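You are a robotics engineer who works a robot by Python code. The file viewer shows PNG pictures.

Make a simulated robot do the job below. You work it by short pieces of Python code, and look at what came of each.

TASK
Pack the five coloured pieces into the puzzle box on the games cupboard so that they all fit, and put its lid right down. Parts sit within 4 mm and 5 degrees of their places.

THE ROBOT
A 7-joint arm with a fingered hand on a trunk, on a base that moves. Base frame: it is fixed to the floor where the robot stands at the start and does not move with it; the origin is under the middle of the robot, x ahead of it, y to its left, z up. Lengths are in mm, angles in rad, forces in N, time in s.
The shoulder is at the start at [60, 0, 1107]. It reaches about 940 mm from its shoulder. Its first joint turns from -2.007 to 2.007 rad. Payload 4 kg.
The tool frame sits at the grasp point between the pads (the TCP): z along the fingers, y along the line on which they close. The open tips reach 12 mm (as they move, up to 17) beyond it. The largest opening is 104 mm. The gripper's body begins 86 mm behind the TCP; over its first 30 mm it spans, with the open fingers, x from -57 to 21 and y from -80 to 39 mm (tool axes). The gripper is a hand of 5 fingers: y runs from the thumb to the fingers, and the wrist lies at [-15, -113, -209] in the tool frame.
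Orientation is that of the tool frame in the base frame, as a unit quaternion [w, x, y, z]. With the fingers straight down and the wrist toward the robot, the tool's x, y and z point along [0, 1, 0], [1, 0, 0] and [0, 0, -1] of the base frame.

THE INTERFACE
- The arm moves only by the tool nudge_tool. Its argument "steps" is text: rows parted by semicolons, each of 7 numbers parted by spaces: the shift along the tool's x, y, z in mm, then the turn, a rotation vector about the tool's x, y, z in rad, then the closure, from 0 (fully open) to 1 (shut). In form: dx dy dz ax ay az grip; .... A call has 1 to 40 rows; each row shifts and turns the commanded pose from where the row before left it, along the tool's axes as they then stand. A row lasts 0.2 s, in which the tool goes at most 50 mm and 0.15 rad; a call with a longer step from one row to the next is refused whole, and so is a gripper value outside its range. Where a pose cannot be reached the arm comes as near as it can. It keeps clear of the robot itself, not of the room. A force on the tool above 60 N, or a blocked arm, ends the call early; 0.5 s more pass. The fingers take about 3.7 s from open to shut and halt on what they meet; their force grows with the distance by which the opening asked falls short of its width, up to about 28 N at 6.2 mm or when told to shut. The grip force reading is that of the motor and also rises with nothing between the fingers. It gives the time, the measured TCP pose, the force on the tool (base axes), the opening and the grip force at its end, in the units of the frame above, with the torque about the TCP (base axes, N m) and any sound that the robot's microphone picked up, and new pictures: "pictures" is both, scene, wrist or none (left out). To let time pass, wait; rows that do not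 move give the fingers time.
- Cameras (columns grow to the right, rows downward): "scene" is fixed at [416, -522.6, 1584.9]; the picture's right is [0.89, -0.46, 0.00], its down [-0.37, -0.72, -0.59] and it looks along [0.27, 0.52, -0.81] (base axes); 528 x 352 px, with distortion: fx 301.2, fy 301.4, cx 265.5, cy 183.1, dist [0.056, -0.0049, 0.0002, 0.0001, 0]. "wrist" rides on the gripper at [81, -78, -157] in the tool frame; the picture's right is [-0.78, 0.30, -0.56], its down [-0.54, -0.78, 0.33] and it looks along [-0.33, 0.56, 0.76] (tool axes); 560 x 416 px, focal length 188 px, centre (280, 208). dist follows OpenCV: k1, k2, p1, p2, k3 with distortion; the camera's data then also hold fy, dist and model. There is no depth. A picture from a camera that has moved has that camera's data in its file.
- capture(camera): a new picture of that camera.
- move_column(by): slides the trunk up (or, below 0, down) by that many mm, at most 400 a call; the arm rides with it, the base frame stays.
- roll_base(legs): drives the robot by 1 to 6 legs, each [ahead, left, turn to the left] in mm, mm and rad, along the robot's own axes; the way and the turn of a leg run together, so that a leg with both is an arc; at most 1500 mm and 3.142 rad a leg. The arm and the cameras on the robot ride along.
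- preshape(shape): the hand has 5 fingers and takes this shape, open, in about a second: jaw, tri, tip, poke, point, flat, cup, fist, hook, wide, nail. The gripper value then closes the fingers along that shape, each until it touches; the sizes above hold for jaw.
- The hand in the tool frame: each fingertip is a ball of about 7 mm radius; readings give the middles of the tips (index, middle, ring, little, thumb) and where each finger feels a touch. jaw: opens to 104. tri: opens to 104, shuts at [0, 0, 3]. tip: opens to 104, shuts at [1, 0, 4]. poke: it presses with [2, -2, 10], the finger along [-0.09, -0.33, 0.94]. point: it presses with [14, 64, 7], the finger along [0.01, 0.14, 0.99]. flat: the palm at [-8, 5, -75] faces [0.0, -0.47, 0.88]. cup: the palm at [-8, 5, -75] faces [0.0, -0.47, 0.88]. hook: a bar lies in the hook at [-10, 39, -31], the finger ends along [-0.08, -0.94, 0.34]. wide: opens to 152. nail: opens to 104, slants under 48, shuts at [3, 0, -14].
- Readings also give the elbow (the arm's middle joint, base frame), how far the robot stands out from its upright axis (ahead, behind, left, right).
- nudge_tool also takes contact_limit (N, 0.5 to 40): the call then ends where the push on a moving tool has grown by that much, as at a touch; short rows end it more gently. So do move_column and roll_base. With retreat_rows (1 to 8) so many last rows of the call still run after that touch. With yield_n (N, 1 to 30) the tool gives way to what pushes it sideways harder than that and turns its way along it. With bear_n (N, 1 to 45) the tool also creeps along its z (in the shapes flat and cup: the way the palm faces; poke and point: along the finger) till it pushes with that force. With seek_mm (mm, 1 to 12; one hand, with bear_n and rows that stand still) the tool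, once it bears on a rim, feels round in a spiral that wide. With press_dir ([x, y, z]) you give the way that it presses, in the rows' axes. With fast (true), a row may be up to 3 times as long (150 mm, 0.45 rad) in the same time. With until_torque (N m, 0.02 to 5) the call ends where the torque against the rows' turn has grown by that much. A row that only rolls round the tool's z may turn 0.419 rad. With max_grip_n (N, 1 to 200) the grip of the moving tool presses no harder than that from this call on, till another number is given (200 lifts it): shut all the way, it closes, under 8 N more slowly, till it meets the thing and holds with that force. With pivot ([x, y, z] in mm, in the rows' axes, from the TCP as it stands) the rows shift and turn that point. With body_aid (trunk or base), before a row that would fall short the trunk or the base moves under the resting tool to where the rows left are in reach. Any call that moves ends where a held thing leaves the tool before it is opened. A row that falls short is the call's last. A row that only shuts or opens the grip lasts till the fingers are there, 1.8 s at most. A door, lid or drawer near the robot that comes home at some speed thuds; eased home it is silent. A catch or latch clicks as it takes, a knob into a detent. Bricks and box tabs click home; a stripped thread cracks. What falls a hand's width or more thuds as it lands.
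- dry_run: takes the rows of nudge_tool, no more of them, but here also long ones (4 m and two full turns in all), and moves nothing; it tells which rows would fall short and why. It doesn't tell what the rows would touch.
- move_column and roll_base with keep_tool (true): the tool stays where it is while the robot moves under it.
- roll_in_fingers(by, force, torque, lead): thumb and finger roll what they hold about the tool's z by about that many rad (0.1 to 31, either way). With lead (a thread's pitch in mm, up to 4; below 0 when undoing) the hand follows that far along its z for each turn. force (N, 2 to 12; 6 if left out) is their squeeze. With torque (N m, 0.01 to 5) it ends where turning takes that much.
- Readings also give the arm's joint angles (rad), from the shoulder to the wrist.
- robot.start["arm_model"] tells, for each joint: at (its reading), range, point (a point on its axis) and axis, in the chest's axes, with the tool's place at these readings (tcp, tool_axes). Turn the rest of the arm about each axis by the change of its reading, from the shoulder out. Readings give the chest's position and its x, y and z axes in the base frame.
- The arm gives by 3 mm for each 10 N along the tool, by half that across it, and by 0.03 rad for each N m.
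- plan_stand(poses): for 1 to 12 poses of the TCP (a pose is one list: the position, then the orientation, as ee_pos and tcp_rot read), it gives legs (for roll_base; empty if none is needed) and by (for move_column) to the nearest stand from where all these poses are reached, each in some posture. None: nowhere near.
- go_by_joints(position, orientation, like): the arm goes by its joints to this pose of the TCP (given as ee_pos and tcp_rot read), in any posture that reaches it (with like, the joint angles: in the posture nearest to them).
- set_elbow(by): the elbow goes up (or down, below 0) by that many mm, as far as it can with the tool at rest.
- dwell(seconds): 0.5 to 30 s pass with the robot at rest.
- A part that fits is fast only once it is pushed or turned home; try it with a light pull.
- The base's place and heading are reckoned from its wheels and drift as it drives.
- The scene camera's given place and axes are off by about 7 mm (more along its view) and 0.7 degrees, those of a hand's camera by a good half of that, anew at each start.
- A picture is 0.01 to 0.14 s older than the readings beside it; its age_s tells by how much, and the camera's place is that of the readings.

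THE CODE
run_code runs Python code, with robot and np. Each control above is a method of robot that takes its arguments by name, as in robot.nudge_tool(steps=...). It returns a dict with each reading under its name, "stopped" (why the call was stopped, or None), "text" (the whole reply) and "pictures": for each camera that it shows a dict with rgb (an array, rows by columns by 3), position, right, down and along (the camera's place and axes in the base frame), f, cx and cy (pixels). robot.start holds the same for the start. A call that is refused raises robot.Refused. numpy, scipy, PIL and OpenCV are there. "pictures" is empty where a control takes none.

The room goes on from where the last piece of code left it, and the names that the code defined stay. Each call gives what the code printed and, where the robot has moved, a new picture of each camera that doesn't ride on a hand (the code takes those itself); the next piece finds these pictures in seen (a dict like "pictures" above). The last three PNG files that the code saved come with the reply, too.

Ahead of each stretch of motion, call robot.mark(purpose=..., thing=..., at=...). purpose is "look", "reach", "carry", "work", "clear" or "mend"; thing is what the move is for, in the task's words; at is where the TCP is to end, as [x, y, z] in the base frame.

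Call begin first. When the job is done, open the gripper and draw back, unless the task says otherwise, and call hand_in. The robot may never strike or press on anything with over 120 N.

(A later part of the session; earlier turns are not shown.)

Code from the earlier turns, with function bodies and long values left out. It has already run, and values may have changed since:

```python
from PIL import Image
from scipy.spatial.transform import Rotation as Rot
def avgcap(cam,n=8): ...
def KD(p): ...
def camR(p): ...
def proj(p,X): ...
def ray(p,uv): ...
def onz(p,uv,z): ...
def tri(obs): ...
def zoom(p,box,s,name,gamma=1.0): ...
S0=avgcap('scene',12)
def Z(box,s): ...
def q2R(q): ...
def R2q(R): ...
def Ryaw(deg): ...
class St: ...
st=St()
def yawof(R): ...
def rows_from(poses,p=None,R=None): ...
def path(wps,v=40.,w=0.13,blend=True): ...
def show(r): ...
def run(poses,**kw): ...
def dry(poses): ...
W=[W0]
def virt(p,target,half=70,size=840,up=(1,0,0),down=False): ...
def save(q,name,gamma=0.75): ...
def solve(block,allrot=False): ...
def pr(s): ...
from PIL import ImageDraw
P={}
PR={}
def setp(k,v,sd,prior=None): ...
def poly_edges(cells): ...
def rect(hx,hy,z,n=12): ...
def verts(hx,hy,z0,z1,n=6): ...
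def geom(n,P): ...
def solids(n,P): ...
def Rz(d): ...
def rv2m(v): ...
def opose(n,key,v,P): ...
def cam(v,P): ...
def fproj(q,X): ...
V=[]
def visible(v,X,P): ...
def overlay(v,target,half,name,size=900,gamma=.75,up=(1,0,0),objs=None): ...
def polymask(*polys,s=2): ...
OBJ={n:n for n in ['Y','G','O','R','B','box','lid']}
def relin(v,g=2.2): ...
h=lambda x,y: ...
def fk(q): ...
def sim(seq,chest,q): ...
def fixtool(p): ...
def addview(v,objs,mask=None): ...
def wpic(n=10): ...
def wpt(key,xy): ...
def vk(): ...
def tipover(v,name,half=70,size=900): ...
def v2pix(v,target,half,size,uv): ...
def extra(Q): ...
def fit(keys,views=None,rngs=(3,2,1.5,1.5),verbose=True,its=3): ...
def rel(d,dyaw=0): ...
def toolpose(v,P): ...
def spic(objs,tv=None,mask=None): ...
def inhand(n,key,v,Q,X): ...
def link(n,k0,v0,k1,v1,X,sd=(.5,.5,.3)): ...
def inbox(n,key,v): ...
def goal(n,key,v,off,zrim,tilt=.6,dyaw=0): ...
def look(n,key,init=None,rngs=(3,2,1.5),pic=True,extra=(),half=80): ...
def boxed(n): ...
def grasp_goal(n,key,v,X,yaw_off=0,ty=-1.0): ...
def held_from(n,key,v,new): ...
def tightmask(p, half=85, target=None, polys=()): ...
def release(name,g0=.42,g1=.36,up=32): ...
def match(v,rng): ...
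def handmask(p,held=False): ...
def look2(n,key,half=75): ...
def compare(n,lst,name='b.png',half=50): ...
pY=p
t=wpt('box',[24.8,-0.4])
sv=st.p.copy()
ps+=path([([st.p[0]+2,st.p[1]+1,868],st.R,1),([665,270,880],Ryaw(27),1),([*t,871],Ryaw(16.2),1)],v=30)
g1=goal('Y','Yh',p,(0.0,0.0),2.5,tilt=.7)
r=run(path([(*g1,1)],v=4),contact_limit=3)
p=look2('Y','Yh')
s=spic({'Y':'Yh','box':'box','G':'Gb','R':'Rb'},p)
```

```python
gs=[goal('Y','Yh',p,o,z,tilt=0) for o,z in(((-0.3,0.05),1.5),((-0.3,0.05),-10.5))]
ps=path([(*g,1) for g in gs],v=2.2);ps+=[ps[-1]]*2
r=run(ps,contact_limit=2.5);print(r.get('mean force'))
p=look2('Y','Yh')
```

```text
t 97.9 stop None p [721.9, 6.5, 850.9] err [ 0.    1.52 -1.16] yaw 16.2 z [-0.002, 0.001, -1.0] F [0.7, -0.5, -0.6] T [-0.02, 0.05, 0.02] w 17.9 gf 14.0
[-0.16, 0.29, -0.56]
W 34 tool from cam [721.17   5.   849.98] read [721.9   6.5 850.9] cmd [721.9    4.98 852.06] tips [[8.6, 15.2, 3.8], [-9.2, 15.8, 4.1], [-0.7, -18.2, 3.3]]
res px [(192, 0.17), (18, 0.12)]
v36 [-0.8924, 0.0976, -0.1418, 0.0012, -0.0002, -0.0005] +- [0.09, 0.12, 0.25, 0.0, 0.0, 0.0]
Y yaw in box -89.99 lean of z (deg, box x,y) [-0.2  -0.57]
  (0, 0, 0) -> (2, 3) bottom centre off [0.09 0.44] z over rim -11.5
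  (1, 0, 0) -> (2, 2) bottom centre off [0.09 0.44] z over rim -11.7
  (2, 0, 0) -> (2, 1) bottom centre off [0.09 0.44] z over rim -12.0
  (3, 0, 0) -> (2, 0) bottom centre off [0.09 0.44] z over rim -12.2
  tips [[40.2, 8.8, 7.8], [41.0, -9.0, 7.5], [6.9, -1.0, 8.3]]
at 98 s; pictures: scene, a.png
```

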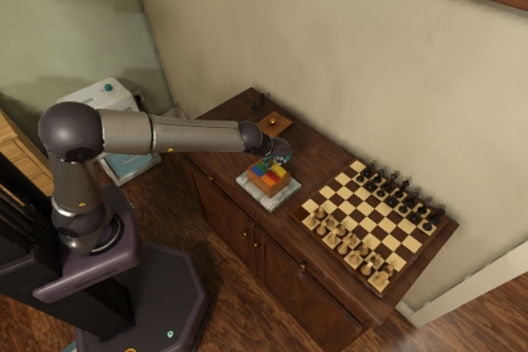

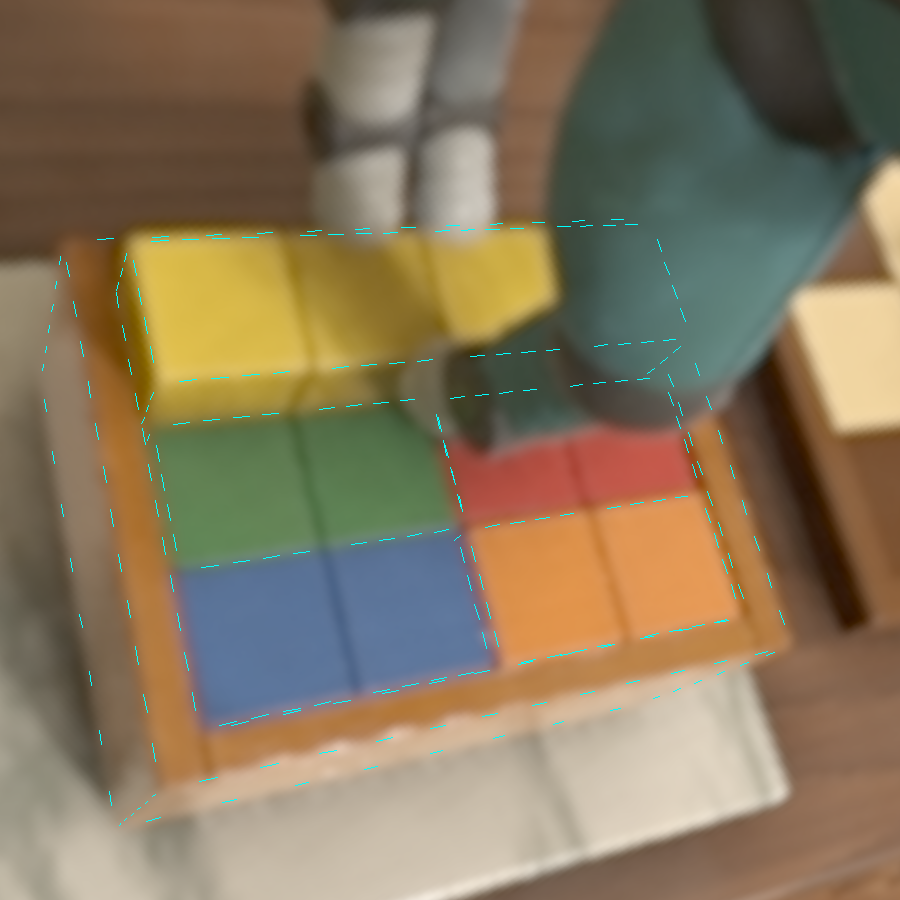

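```python
release('yellow piece',g0=.65,g1=.58,up=25)
p=look('Y',boxed('Y'));save(virt(cam(p,P),[*P['box'][:2],835],75,900),'a.png')
def knobover(v,zt_,rad,half=35,size=450,key='lid'):
    R,t=opose('lid',key,v,P);q=virt(cam(v,P),t+[0,0,10],half,size);q['Rc']=camR(q)
    im=Image.fromarray((np.clip(q['rgb']/255,0,1)**.7*255).astype(np.uint8));d=ImageDraw.Draw(im);th=np.linspace(0,2*np.pi,40)
    for z in(0,zt_):
        for u in fproj(q,np.c_[rad*np.cos(th),rad*np.sin(th),z+0*th]@R.T+t): d.point([*u],fill=(0,255,255))
    return np.array(im)
Image.fromarray(np.vstack([np.hstack([knobover(W[i],22,12) for i in ii]) for ii in((2,4),(5,10))])).save('b.png')
overlay(W[5],[845,240,775],85,'c.png',gamma=.6);print(P['lid'],P['lidd'],P['zt'])
```

```text
t 100.2 stop None p [723.1, 5.1, 875.0] err [ 1.2   0.12 -2.06] yaw 16.2 z [-0.002, 0.001, -1.0] F [0.3, 0.7, 0.0] T [-0.01, 0.0, -0.02] w 43.0 gf 0.1
[]
W 35 tool from cam [721.44   6.85 875.26] read [723.1   5.1 875. ] cmd [721.9    4.98 877.06] tips [[9.3, 28.8, 4.0], [-8.4, 28.8, 3.8], [-0.3, -29.9, 3.0]]
res px [(254, 0.17), (18, 0.12)]
Yb [709.45, 39.9, -74.47, 814.02] +- [0.54, 0.47, 0.87, 0.5]
v37 [-0.7408, -2.0288, 0.2233, -0.0012, -0.0001, -0.0016] +- [0.1, 0.13, 0.25, 0.0, 0.0, 0.0]
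Y yaw in box -89.90 lean of z (deg, box x,y) [0. 0.]
  (0, 0, 0) -> (2, 3) bottom centre off [-0.09  0.36] z over rim -24.2
  (1, 0, 0) -> (2, 2) bottom centre off [-0.04  0.36] z over rim -24.2
  (2, 0, 0) -> (2, 1) bottom centre off [-0.    0.36] z over rim -24.2
  (3, 0, 0) -> (2, 0) bottom centre off [0.04 0.36] z over rim -24.2
  tips [[54.1, 9.3, 33.3], [54.4, -8.4, 33.4], [-4.4, -1.1, 34.2]]
[845.11 240.13  19.05] [ 61.61  49.29 778.7   12.31] [764.49]
at 100 s; pictures: scene, a.png, b.png, c.png
```

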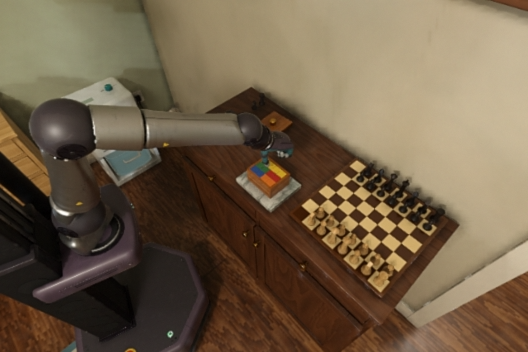

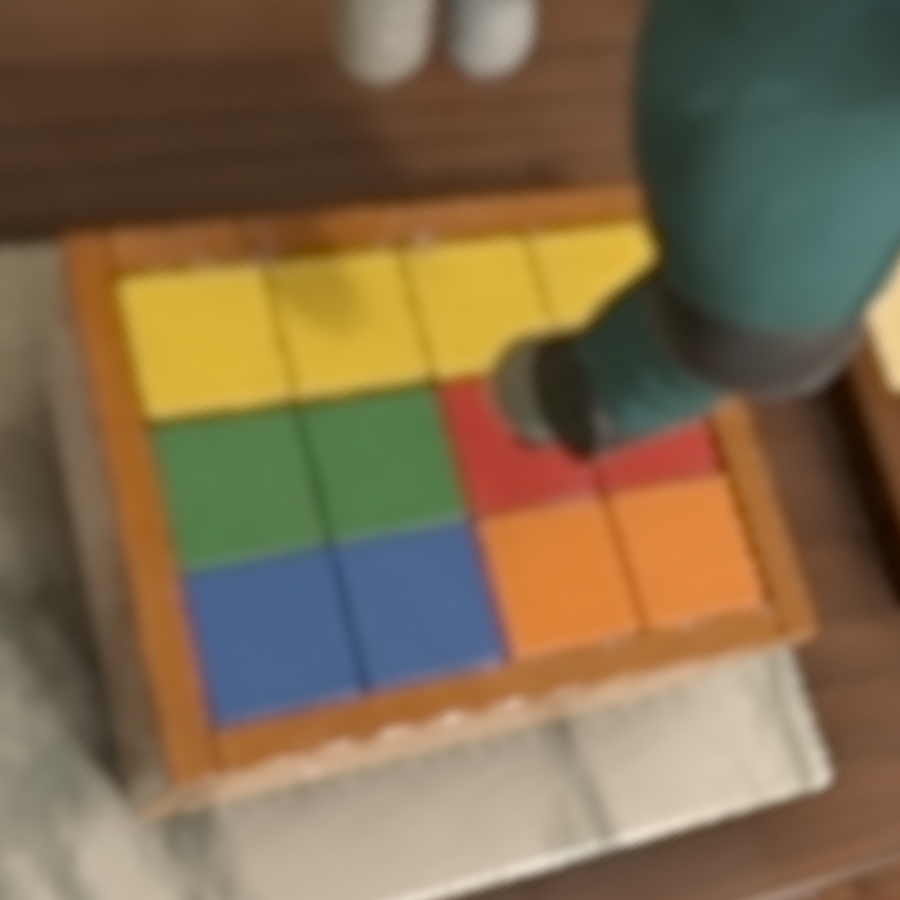

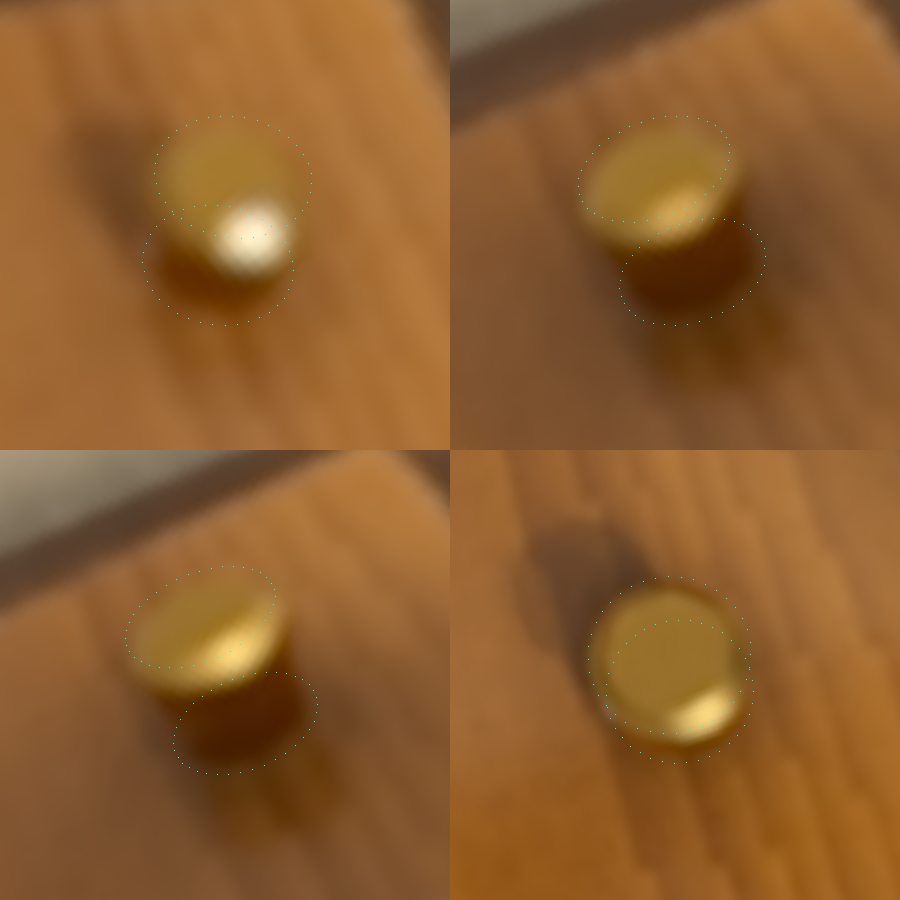

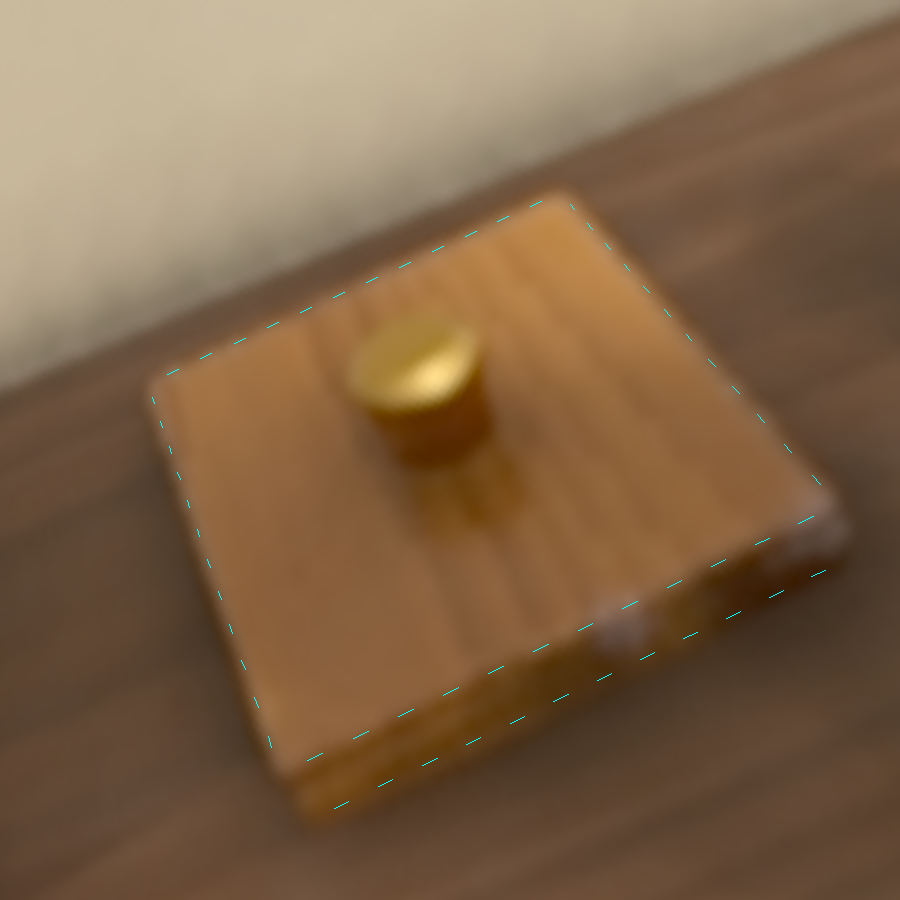

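```python
_geom,_solids,_opose=geom,solids,opose
def geom(n,P):
    if n=='slab': return rect(*P['slabd'][:2],0,20)
    return _geom(n,P)
def solids(n,P):
    if n=='slab': a_,b_=P['slabd'][:2];return [(np.array([-a_,-b_,-18]),np.array([a_,b_,0]))]
    return _solids(n,P)
c4=cam(W[12],P);setp('slab',[*P['box'],783],5);setp('slabd',[71,83],5)
bv=[W[i] for i in(2,4,5,6,7,9,12,13,17,20,23,29,32,35)]
for v in bv: v['objs']['slab']='slab'
fit(['slab','slabd'],bv,(4,3,2,1.5));print(P['box'])
OBJ['slab']='slab'
t=P['lid'][:2]
robot.mark(purpose='reach',thing='lid',at=[*t,793])
ps=path([([t[0]-10,t[1]-20,866],Ryaw(18.5),0.56),([t[0],t[1],840],Ryaw(19),0.56),([t[0],t[1],818],Ryaw(19),0.56)],v=32);dry(ps)
r=run(ps)
p=wpic();addview(p,OBJ,handmask(p));old=P['lid'].copy();P['lidd'][3]=13.5
fit(['lid','v%d'%p['id']],[p],(3,2,1.5));print(old)
tipover(p,'a.png',90);overlay(W[12],[*P['box'][:2],800],110,'b.png');
```

```text
res px [(502, 0.15), (404, 0.2), (360, 0.26), (329, 0.16), (278, 0.2), (282, 0.26), (290, 0.3), (283, 0.18), (280, 0.19), (187, 0.23), (209, 0.3), (229, 0.3), (243, 0.15), (299, 0.16), (18, 0.12)]
slab [696.2158, -1.6587, 15.5119, 782.6907] +- [0.04, 0.03, 0.03, 0.11]
slabd [70.5984, 85.3266] +- [0.04, 0.03]
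[696.06  -1.54  15.43]
every row is in reach
fingertips at the last pose, as now bent (base frame): [[870.0, 258.0, 814.0], [875.0, 242.0, 814.0], [847.0, 214.0, 873.0], [850.0, 202.0, 880.0], [817.0, 231.0, 815.0]]
t 102.8 stop None p [845.1, 240.1, 819.7] err [-0.01 -0.03  1.7 ] yaw 19.0 z [-0.008, 0.006, -1.0] F [0.5, -0.1, 0.0] T [-0.01, 0.0, -0.02] w 45.1 gf 0.1
W 36 tool from cam [843.82 240.9  818.42] read [845.1 240.1 819.7] cmd [845.11 240.13 818.  ] tips [[9.3, 28.8, 4.0], [-8.5, 29.9, 3.5], [-0.1, -30.8, 3.3]]
res px [(48, 0.19), (18, 0.12)]
lid [844.62, 240.47, 18.96] +- [0.87, 0.86, 0.29]
v38 [0.0004, -0.001, -0.1199, 0.0001, 0.0002, 0.0] +- [0.8, 0.8, 0.47, 0.0, 0.0, 0.0]
[845.11 240.13  19.05]
at 103 s; pictures: scene, a.png, b.png
```

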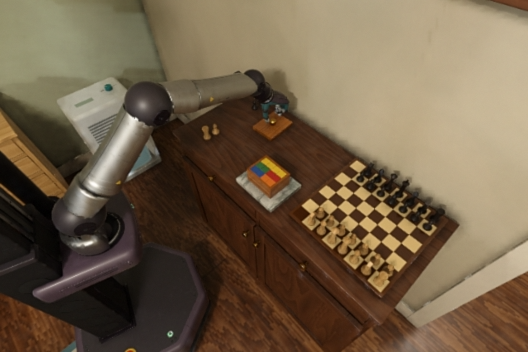

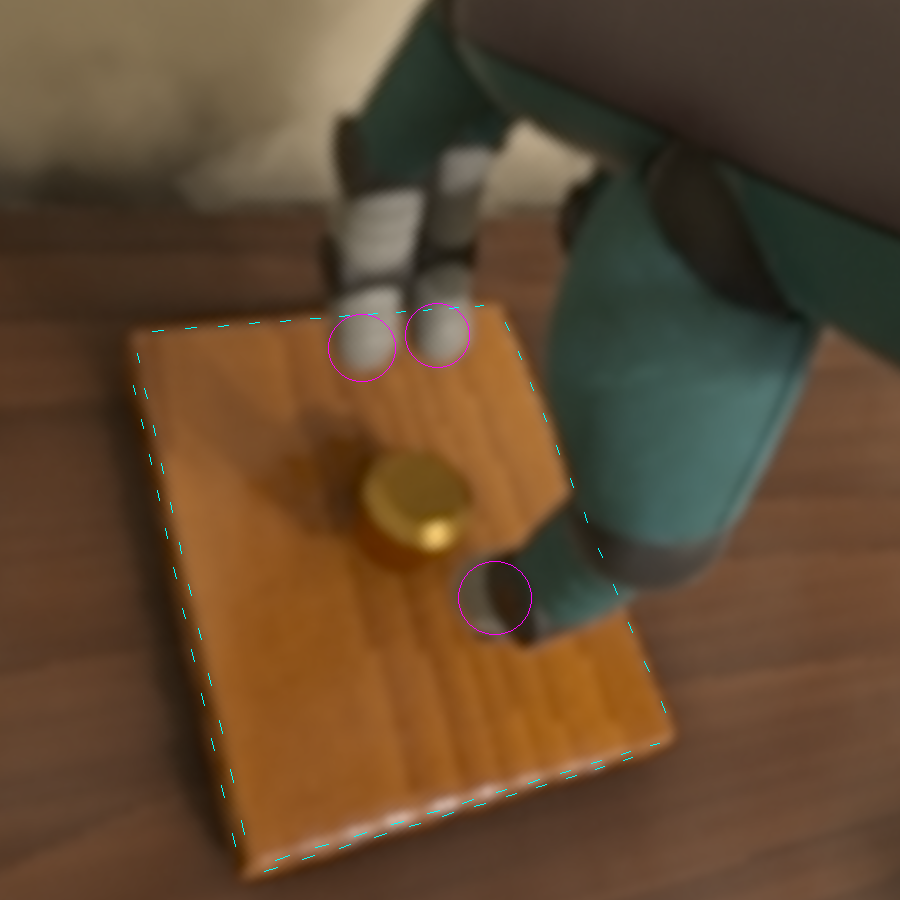

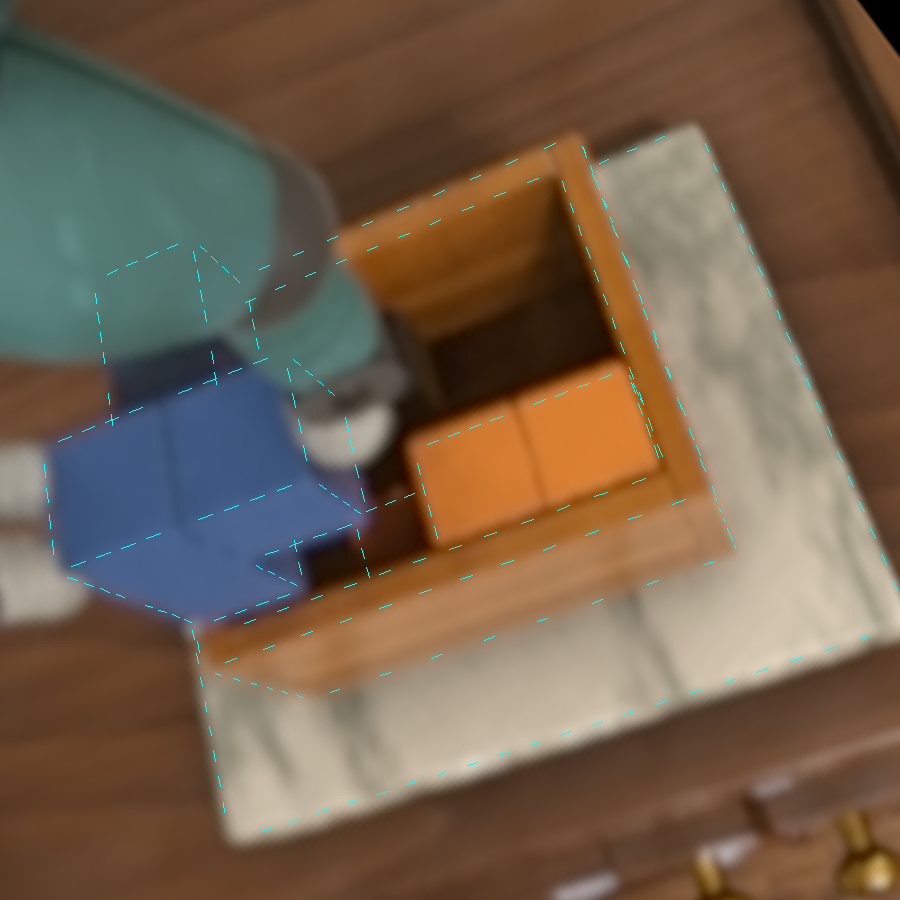

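```python
g1=grasp_goal('lid','lid',p,[0,0,10.0],0,ty=0.6)
r=run(path([(g1[0]+[0,0,14],g1[1],0.6),(*g1,0.66)],v=8),contact_limit=4)
if not r['stopped']:
    r=run([(st.p,st.R,1.0)],max_grip_n=14);print(r.get('touch'))
p=wpic();OBJ['lid']='lid2';setp('lid2',P['lid'],np.array([2,2,5.]));addview(p,OBJ,handmask(p));pL=p
fit(['lid2','v%d'%p['id']],[p],(4,3,2,1.5));print(inhand('lid','lid2',p,P,np.array([0,0,0.])))
tipover(p,'a.png',90)
```

```text
grasp shift [  0.23  -0.63 -25.61] [-0.37 -0.39  0.01]
t 104.6 stop None p [845.2, 239.7, 792.4] err [-0.14  0.2   0.01] yaw 18.8 z [-0.002, 0.001, -1.0] F [-0.2, -0.4, 0.2] T [-0.01, 0.02, -0.03] w 35.9 gf 0.0
t 106.5 stop None p [845.2, 239.5, 792.3] err [-0.14  0.   -0.09] yaw 18.8 z [-0.002, 0.001, -1.0] F [0.1, 0.0, -0.8] T [0.01, 0.03, -0.01] w 16.7 gf 10.5
[[6.8, 8.9, 2.7], [-7.6, 8.8, 3.9], None, None, [0.3, -12.1, 2.6]]
W 37 tool from cam [844.31 240.86 793.16] read [845.2 239.5 792.3] cmd [845.34 239.5  792.39] tips [[9.1, 12.6, 4.4], [-8.9, 14.2, 4.3], [0.0, -16.9, 3.3]]
res px [(44, 0.32), (18, 0.12)]
lid2 [844.96, 240.38, 18.89] +- [0.79, 0.79, 0.38]
v39 [-0.0545, 0.0141, -0.6293, 0.0001, 0.0003, 0.0] +- [0.74, 0.74, 0.44, 0.0, 0.0, 0.0]
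[-0.72  0.5  13.83]
at 106 s; pictures: scene, a.png
```

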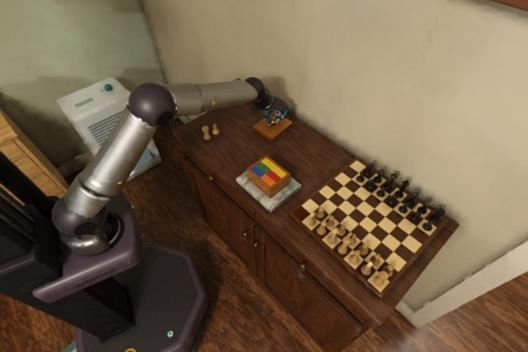

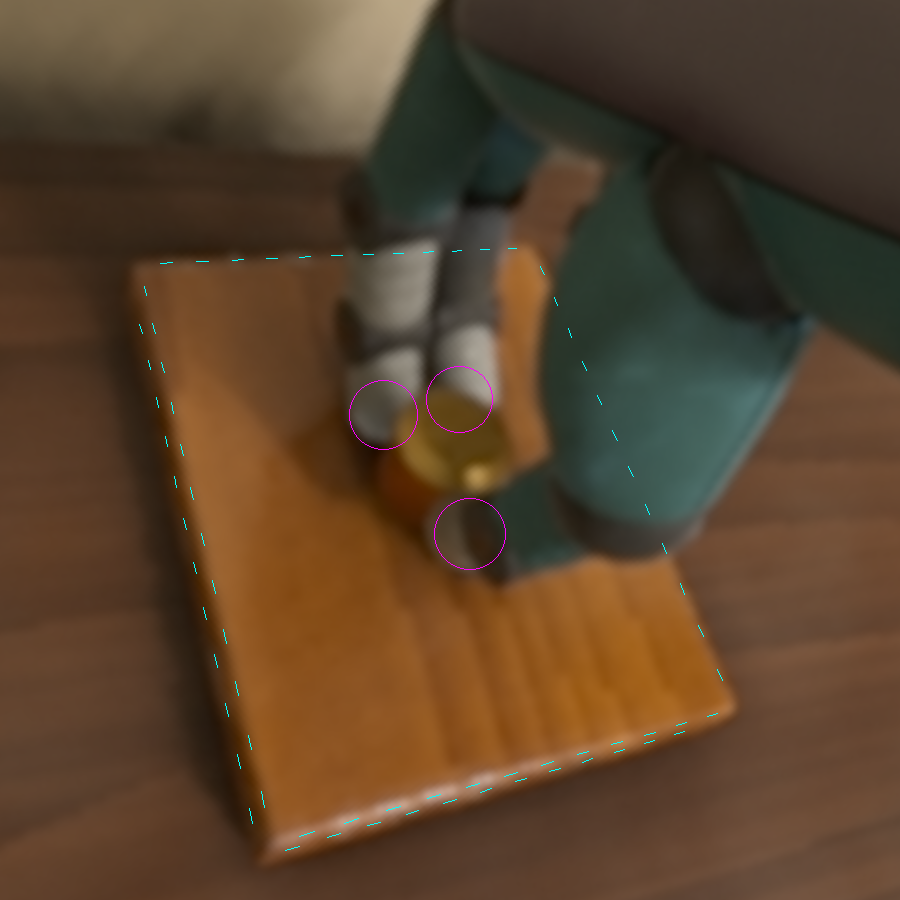

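```python
held_from('lid','lid2',pL,'lidh');held_from('lid','lid2',pL,'lidfh');held_from('lid','lid2',pL,'lidth');PR['lidfh'][1][3]=.5;PR['lidth'][1][3]=.5;print(P['lidh'])
pL['objs']['lid']='lidth';fit(['lidth'],[pL],(2,1.5));pL['objs']['lid']='lid2'
t=P['box'][:2]+[-0.2,-0.8]
robot.mark(purpose='carry',thing='lid',at=[*t,858])
ps=[(st.p+[0,0,5],st.R,1)];sv=st.p.copy();st.p=ps[0][0]
ps+=path([([st.p[0]-3,st.p[1]-3,862],st.R,1),([805,175,888],Ryaw(45),1),([*t,876],Ryaw(105.4),1)],v=30);st.p=sv;dry(ps)
r=run(ps);print(r.get('touch'),r['joint angles'])
p=wpic();OBJ['lid']='lidfh';addview(p,OBJ,handmask(p))
fit(['lidfh','v%d'%p['id']],[p],(4,3,2,1.5))
def lidbox(key,v):
    R,t=opose('lid',key,v,P);Rb,tb=opose('box','box',v,P);R=Rb.T@R;t=Rb.T@(t-tb)-[0,0,P['boxd'][3]]
    print(key,'yaw in box %.2f'%np.degrees(np.arctan2(R[1,0],R[0,0])),'lean',np.degrees(R[:2,2]),'top centre',t,'skirt centre',t-14.2*R[:,2])
lidbox('lidfh',p);lidbox('lidh',p)
overlay(p,[*P['box'][:2],845],105,'a.png',gamma=.7)
compare('lid',[(pL,'lidh'),(p,'lidh')],half=90)
s=spic({'lid':'lidfh','box':'box','slab':'slab'},p);V.pop();overlay(s,[*P['box'][:2],835],105,'c.png');
```

```text
[  0.5   -0.72  -0.1  -13.83  -0.11  -0.01]
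res px [(44, 0.28), (18, 0.12)]
lidth [0.4, -0.75, 0.24, -13.89, -0.93, -0.98] +- [0.3, 0.39, 0.38, 0.42, 0.86, 0.79]
every row is in reach
fingertips at the last pose, as now bent (base frame): [[684.0, 8.0, 871.0], [701.0, 14.0, 871.0], [722.0, -3.0, 936.0], [733.0, -1.0, 942.0], [700.0, -19.0, 871.0]]
t 110.3 stop None p [695.0, -2.2, 873.6] err [-0.86  0.14 -2.4 ] yaw 105.4 z [-0.003, 0.008, -1.0] F [0.1, 0.2, -1.9] T [-0.01, 0.02, 0.03] w 15.6 gf 14.3
[[5.8, 9.2, 4.0], [-5.7, 9.0, 4.3], None, None, [0.4, -11.3, 1.5]] [0.73, 0.942, 1.011, 1.037, -0.112, 1.613, -1.765]
W 38 tool from cam [693.81  -1.24 874.33] read [695.   -2.2 873.6] cmd [695.86  -2.34 876.  ] tips [[9.1, 12.6, 4.4], [-9.7, 12.9, 4.3], [0.0, -16.9, 3.3]]
res px [(108, 0.15), (18, 0.12)]
lidfh [-1.14, -0.19, 0.96, -13.58, -1.54, -1.64] +- [0.27, 0.54, 0.42, 0.42, 1.28, 0.89]
v40 [1.2878, -0.4452, -0.2748, -0.0001, -0.0004, -0.0008] +- [0.2, 0.2, 0.43, 0.0, 0.0, 0.0]
lidfh yaw in box 91.03 lean [-1.68 -2.18] top centre [-0.74 -0.9  22.24] skirt centre [-0.32 -0.36  8.06]
lidh yaw in box 89.94 lean [-0.26 -0.55] top centre [-0.21  0.75 22.  ] skirt centre [-0.15  0.89  7.81]
at 110 s; pictures: scene, a.png, b.png, c.png
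```

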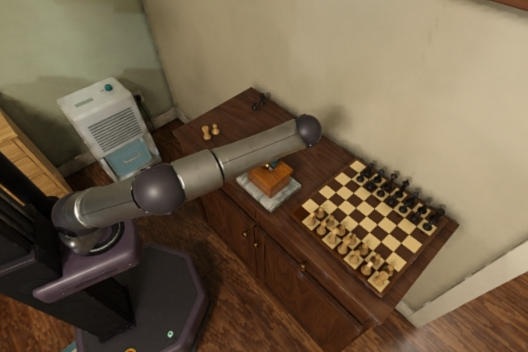

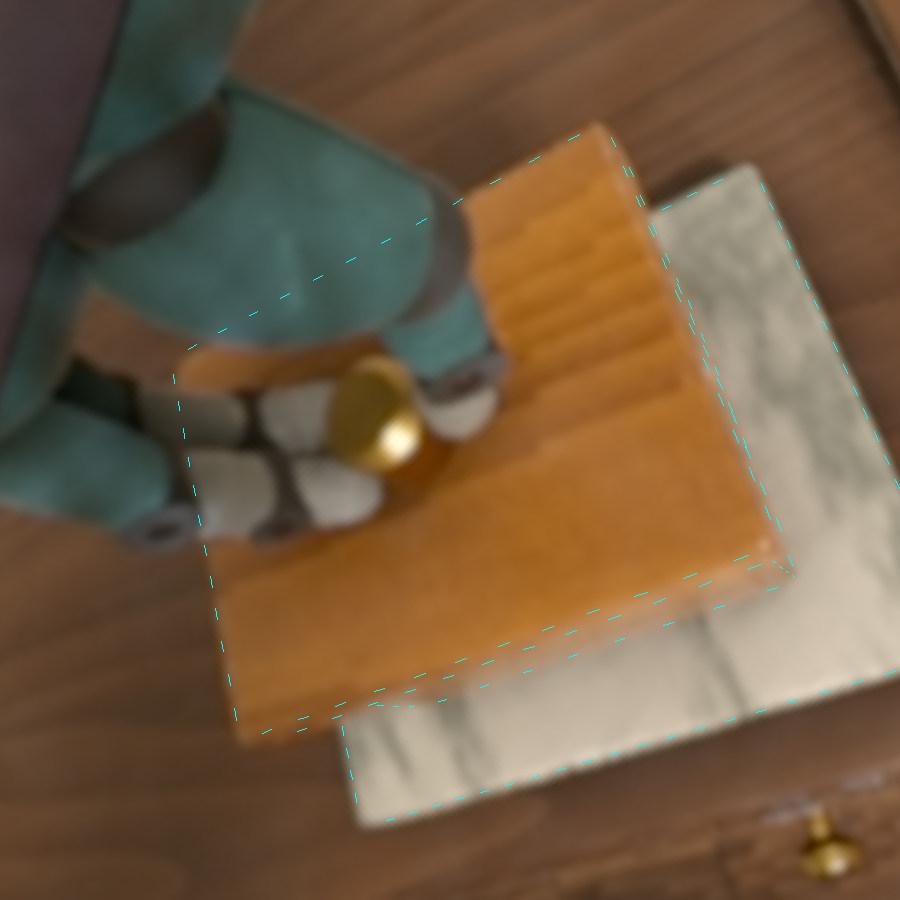

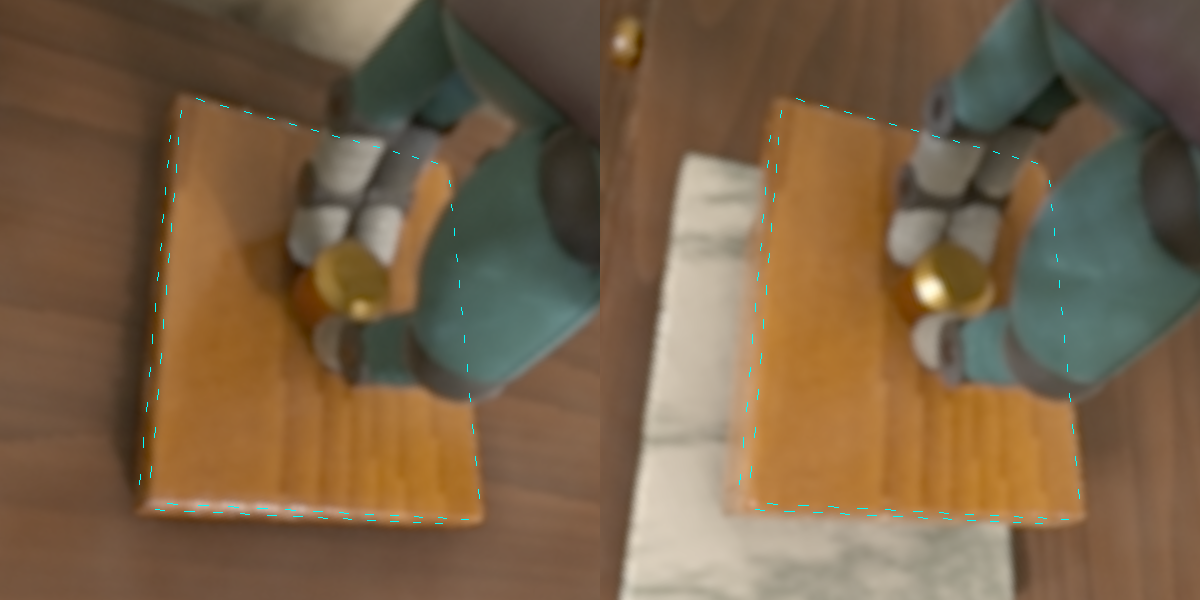

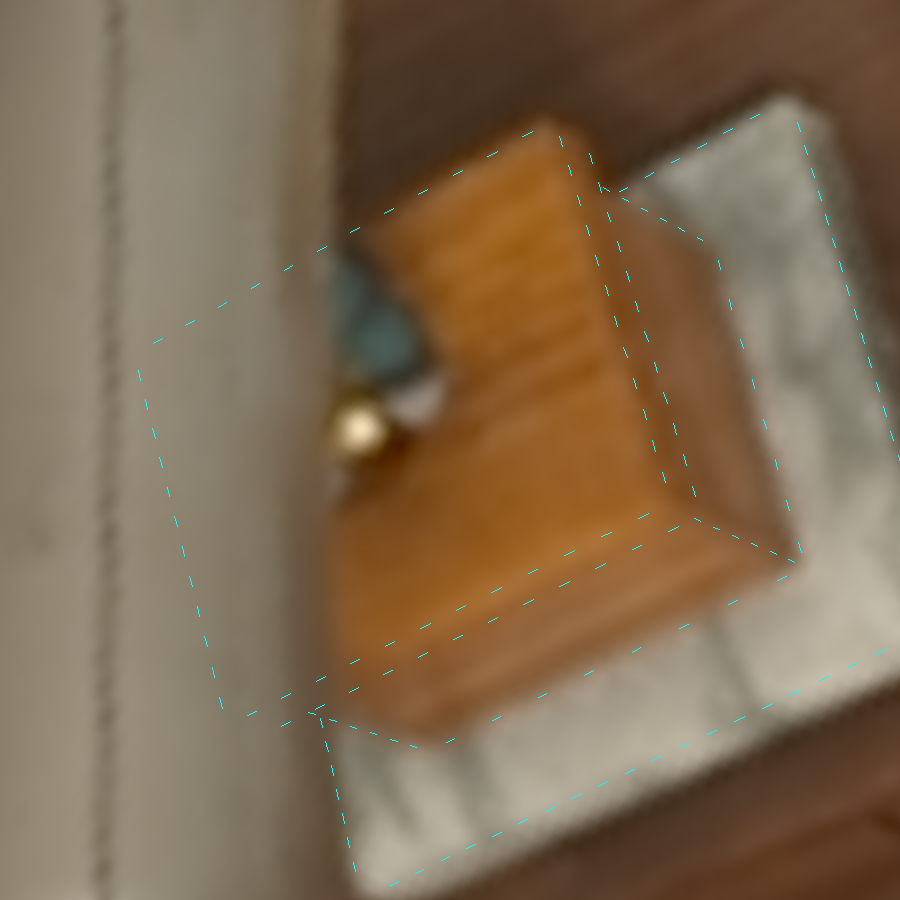

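```python
setp('lideh',P['lidh']+0.7*(P['lidfh']-P['lidth']),1);lidbox('lideh',p)
def lidgoal(key,v,off,z,tilt=.6):
    R,t=opose('lid',key,v,P);Rb,tb=opose('box','box',v,P);Rd=Rb@Rz(90);m=np.array([0,0,-14.2]);md=Rb@np.array([*off,P['boxd'][3]+z])+tb
    dR=Rot.from_rotvec(Rot.from_matrix(Rd@R.T).as_rotvec()*[tilt,tilt,1]);Rt,p_=toolpose(v,P)
    return st.p+(md+dR.apply(p_-(R@m+t))-p_),dR*st.R
gs=[lidgoal('lideh',p,(0,0),z) for z in(3,-12)]
r=run(path([(*g,1) for g in gs],v=2.2),contact_limit=3)
p=wpic();setp('lid3h',P['lidfh'],np.array([2,2,2,.7,2,2]));OBJ['lid']='lid3h';addview(p,OBJ,handmask(p))
fit(['lid3h','v%d'%p['id']],[p],(4,3,2,1.5));lidbox('lid3h',p);lidbox('lideh',p)
overlay(p,[*P['box'][:2],845],105,'a.png',gamma=.7)
s=spic({'lid':'lid3h','box':'box','slab':'slab'},p);V.pop();overlay(s,[*P['box'][:2],835],105,'c.png');
```

```text
lideh yaw in box 90.45 lean [-0.69 -1.01] top centre [-0.6  -0.33 22.21] skirt centre [-0.43 -0.08  8.02]
t 113.3 stop stopped in row 11: the force on the tool changed by as much as was asked; the commanded pose now lies on the row's line, as far along as the tool got p [696.6, -0.8, 857.4] err [0.23 1.01 1.42] yaw 105.1 z [-0.008, -0.001, -1.0] F [-0.6, 0.2, -0.4] T [-0.03, -0.01, 0.02] w 15.7 gf 14.2
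clock: 113.3
ee_pos: [696.6, -0.8, 857.4]
tcp_rot: [-0.004, -0.131, 0.991, 0.0]
force: [-0.6, 0.2, -0.4]
torque: [-0.03, -0.01, 0.02]
grip_width: 15.7
gripper_force: 14.2
shape: tri
fingertips: [[9.1, 12.6, 4.4], [-9.7, 12.9, 4.3], [-25.1, -4.2, -65.6], [-36.3, -6.2, -70.0], [0.8, -16.8, 2.9]]
touch: [[6.1, 8.9, 4.3], [-6.0, 8.9, 3.6], -, -, [-0.2, -11.7, 2.4]]
joint angles: [0.723, 0.958, 0.995, 1.056, -0.124, 1.58, -1.766]
elbow: [384.4, -142.3, 1107.5]
joints allow a turn about the tool's z of: [4.538, -0.524]
trunk travel left (down, up): [-487.0, 503.0]
robot x, y, heading: [110.0, 47.0, 0.002]
stands out: [679.0, 276.0, 277.0, 276.0]
chest position: [120.3, 49.2, 909.2]
chest axes: [[0.9999, -0.0006, -0.0125], [0.0006, 1.0, -0.0033], [0.0125, 0.0033, 0.9999]]
stopped in row 11: the force on the tool changed by as much as was asked; the commanded pose now lies on the row's line, as far along as the tool got
W 39 tool from cam [694.84  -0.14 856.58] read [696.6  -0.8 857.4] cmd [696.6  -0.8 857.4] tips [[9.1, 12.6, 4.4], [-9.7, 12.9, 4.3], [0.8, -16.8, 2.9]]
res px [(103, 0.18), (18, 0.12)]
lid3h [-0.66, 0.63, 1.26, -13.28, -1.89, -1.49] +- [0.26, 0.48, 0.37, 0.48, 0.77, 0.63]
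v41 [1.7203, -1.012, -0.226, -0.0003, -0.0005, -0.0005] +- [0.18, 0.17, 0.39, 0.0, 0.0, 0.0]
lid3h yaw in box 90.88 lean [-1.47 -1.61] top centre [-0.15 -0.37  4.85] skirt centre [ 0.21  0.03 -9.34]
lideh yaw in box 90.02 lean [-0.12 -0.6 ] top centre [ 0.81 -0.3   4.51] skirt centre [ 0.84 -0.15 -9.69]
at 113 s; pictures: scene, a.png, c.png
```

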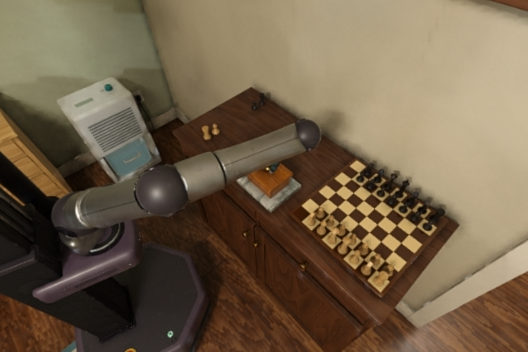

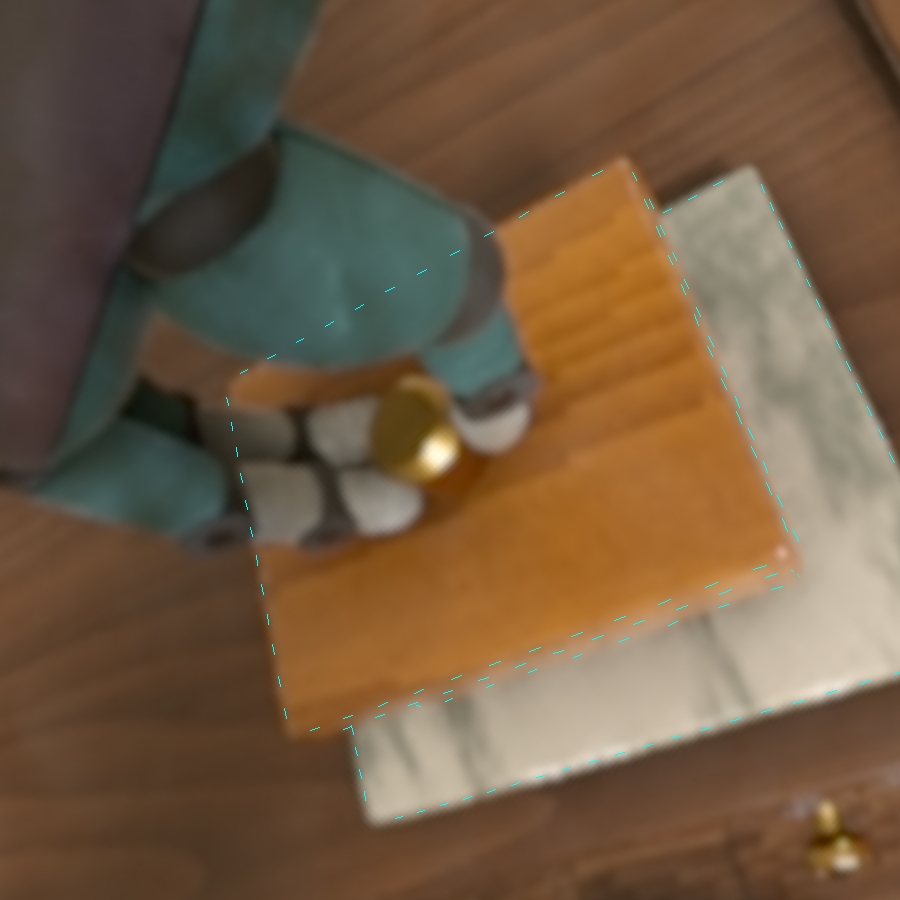

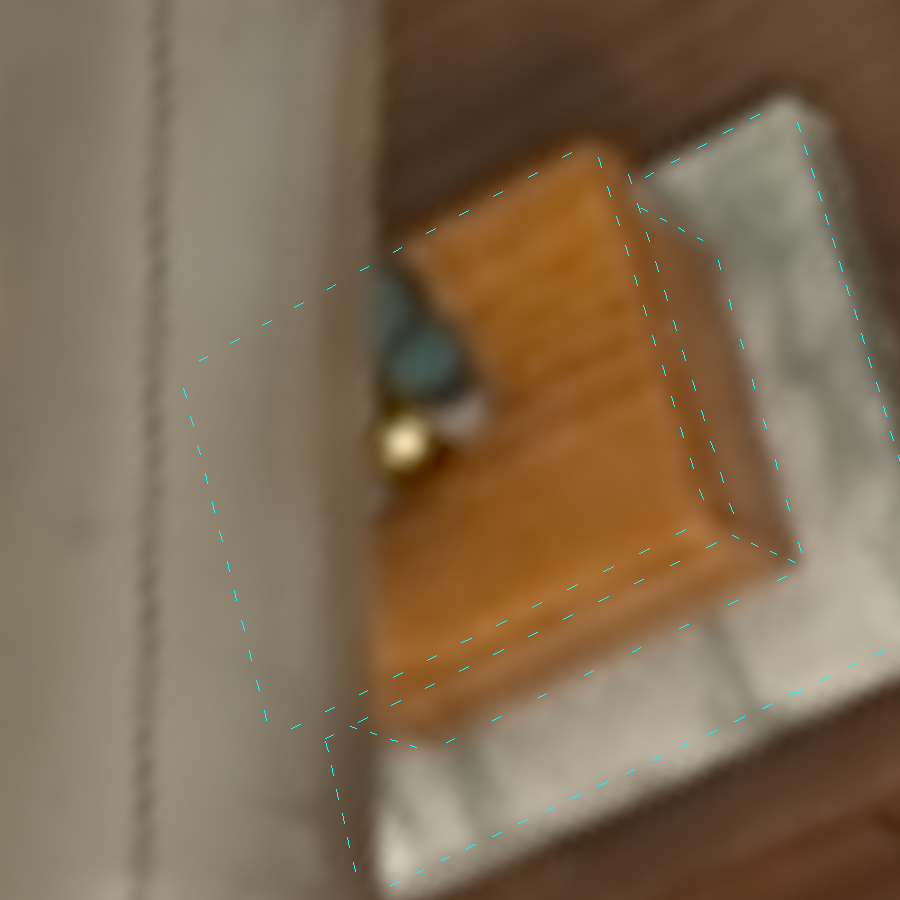

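```python
robot.mark(purpose='work',thing='lid',at=[*st.p[:2],st.p[2]-1])
ps=[(st.p+[0,0,-d_],st.R,1) for d_ in(0.9,1.7,2.4,2.4,2.4)]
r=run(ps,contact_limit=10);print(r.get('mean force'),r.get('touch'),[l for l in r['text'].split('\n') if 'sound' in l or 'click' in l])
p=wpic();setp('lid4h',P['lid3h'],np.array([2,2,2,.7,2,2]));OBJ['lid']='lid4h';addview(p,OBJ,handmask(p))
fit(['lid4h','v%d'%p['id']],[p],(3,2,1.5));lidbox('lid4h',p);lidbox('lideh',p)
overlay(p,[*P['box'][:2],845],105,'a.png',gamma=.7);
```

```text
t 114.4 stop None p [696.2, -0.7, 856.9] err [-0.4  0.1  1.9] yaw 104.9 z [-0.008, 0.001, -1.0] F [1.5, 0.8, 5.4] T [0.04, 0.01, -0.02] w 15.7 gf 13.7
[0.98, 0.41, 5.24] [[5.8, 7.8, 3.4], [-5.6, 9.1, 2.5], None, None, [0.2, -11.5, 1.6]] []
W 40 tool from cam [695.05  -0.85 855.09] read [696.2  -0.7 856.9] cmd [696.6  -0.8 855. ] tips [[9.1, 12.3, 4.4], [-9.7, 12.9, 4.3], [-0.4, -17.3, 3.1]]
res px [(106, 0.16), (18, 0.12)]
lid4h [-0.9, 1.28, 0.5, -12.72, -3.09, -2.07] +- [0.26, 0.51, 0.41, 0.55, 1.27, 0.83]
v42 [1.1095, -0.0913, 0.5674, 0.0002, -0.0001, -0.0003] +- [0.18, 0.17, 0.4, 0.0, 0.0, 0.0]
lid4h yaw in box 90.13 lean [-2.81 -2.15] top centre [-1.09 -0.32  4.71] skirt centre [-0.39  0.21 -9.46]
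lideh yaw in box 89.99 lean [-0.25 -0.57] top centre [ 0.52 -0.01  3.82] skirt centre [  0.58   0.13 -10.38]
at 114 s; pictures: scene, a.png
```

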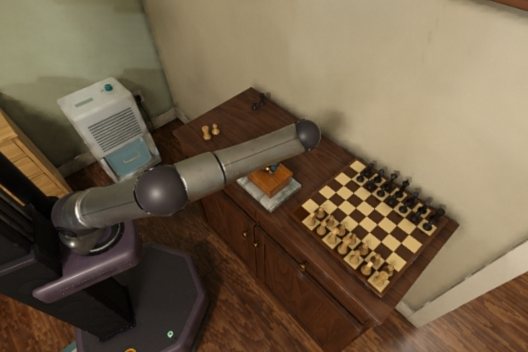

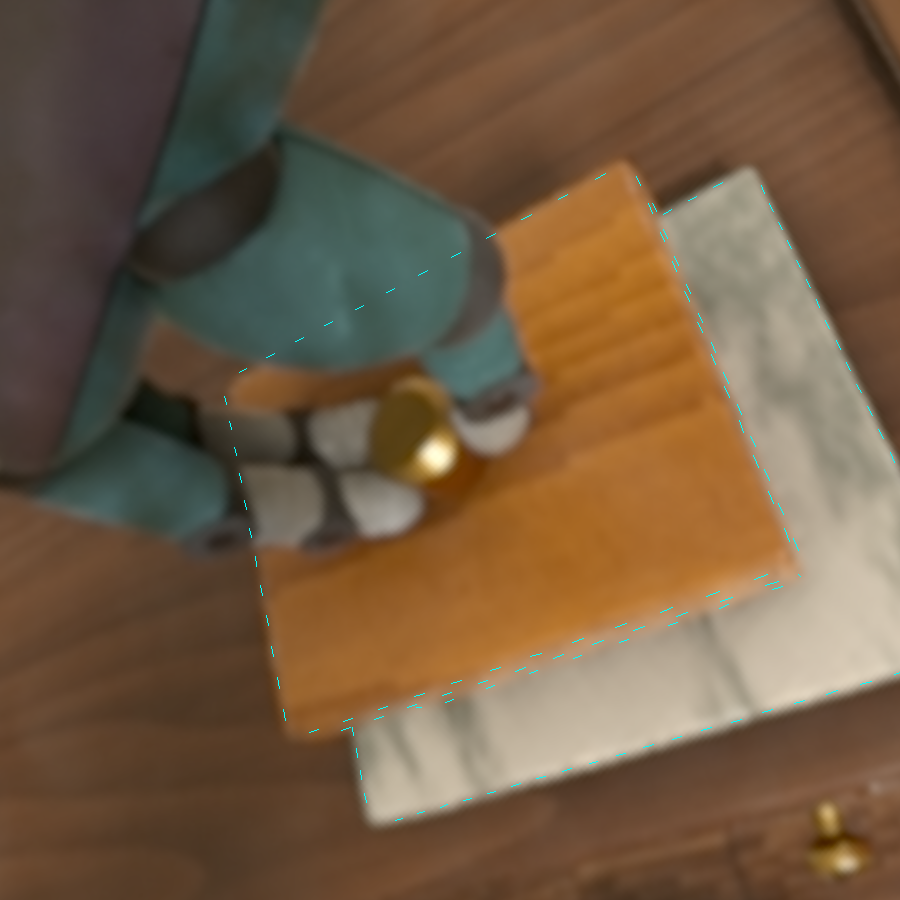

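```python
robot.mark(purpose='clear',thing='lid',at=[520,-10,950])
sv=st.p.copy();ps=[(st.p,st.R,0.66)];st.g=.66
ps+=path([(st.p+[0,0,55],st.R,0.5),([520,-10,950],Ryaw(20),0.0)],v=28);dry(ps)
r=run(ps);print(r['text'])
p=wpic();setp('lidE',[*P['box'][:2],105.4,842.5,0,0],np.array([3,3,3,4,3,3]));OBJ['lid']='lidE';addview(p,OBJ,handmask(p))
s=spic({'lid':'lidE','box':'box','slab':'slab'})
fit(['lidE','v%d'%p['id']],[p,s,W[40]],(3,2,1.5));lidbox('lidE',p)
im1=overlay(p,[*P['box'][:2],825],105,None,640);im2=overlay(s,[*P['box'][:2],825],105,None,640);Image.fromarray(np.hstack([np.array(im1),np.array(im2)])).save('a.png')
save(virt(cam(p,P),[*P['box'][:2],825],100),'b.png')
Image.fromarray(np.vstack([np.array(zoom(x,(170,80,470,300),3,None,.8)) for x in(S0,s)])).save('c.png')
```

```text
every row is in reach
fingertips at the last pose, as now bent (base frame): [[528.0, 2.0, 945.0], [535.0, -14.0, 945.0], [524.0, -35.0, 1015.0], [527.0, -47.0, 1019.0], [504.0, -16.0, 946.0]]
t 119.9 stop None p [520.5, -10.6, 949.8] err [ 0.5 -0.6 -0.2] yaw 20.0 z [0.005, -0.006, -1.0] F [0.7, 0.4, 0.9] T [0.0, -0.03, 0.03] w 98.9 gf 0.0
clock: 119.9
ee_pos: [520.5, -10.6, 949.8]
tcp_rot: [0.004, 0.573, 0.819, -0.001]
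force: [0.7, 0.4, 0.9]
torque: [0.0, -0.03, 0.03]
grip_width: 98.9
gripper_force: 0.0
shape: tri
fingertips: [[9.1, 59.0, 2.8], [-8.5, 59.0, 4.4], [-25.2, -6.9, -54.9], [-35.5, -8.8, -60.7], [-0.1, -58.7, 2.2]]
joint angles: [1.403, -0.337, 0.764, 2.049, 0.887, 1.086, -1.307]
elbow: [148.3, 156.6, 1238.6]
joints allow a turn about the tool's z of: [0.175, -2.793]
trunk travel left (down, up): [-487.0, 503.0]
robot x, y, heading: [110.0, 47.1, 0.002]
stands out: [489.0, 276.0, 277.0, 276.0]
chest position: [118.8, 48.0, 908.4]
chest axes: [[0.9999, -0.0006, -0.0111], [0.0005, 1.0, -0.0045], [0.0111, 0.0045, 0.9999]]
W 41 tool from cam [517.94  -8.92 948.58] read [520.5 -10.6 949.8] cmd [520. -10. 950.] tips [[9.1, 59.0, 2.8], [-8.5, 59.0, 4.4], [-0.1, -58.7, 2.2]]
res px [(112, 0.17), (110, 0.15), (105, 0.15), (18, 0.12)]
lidE [697.45, -1.73, 106.06, 843.35, 0.39, 2.28] +- [0.48, 0.46, 0.55, 0.54, 0.58, 0.46]
v43 [0.2679, -1.0675, 0.1561, -0.0009, -0.0006, -0.0021] +- [0.45, 0.42, 0.57, 0.0, 0.0, 0.0]
lidE yaw in box 90.61 lean [ 2.1  -0.99] top centre [ 1.29 -0.55  5.12] skirt centre [ 0.77 -0.31 -9.07]
at 120 s; pictures: scene, a.png, b.png, c.png
```

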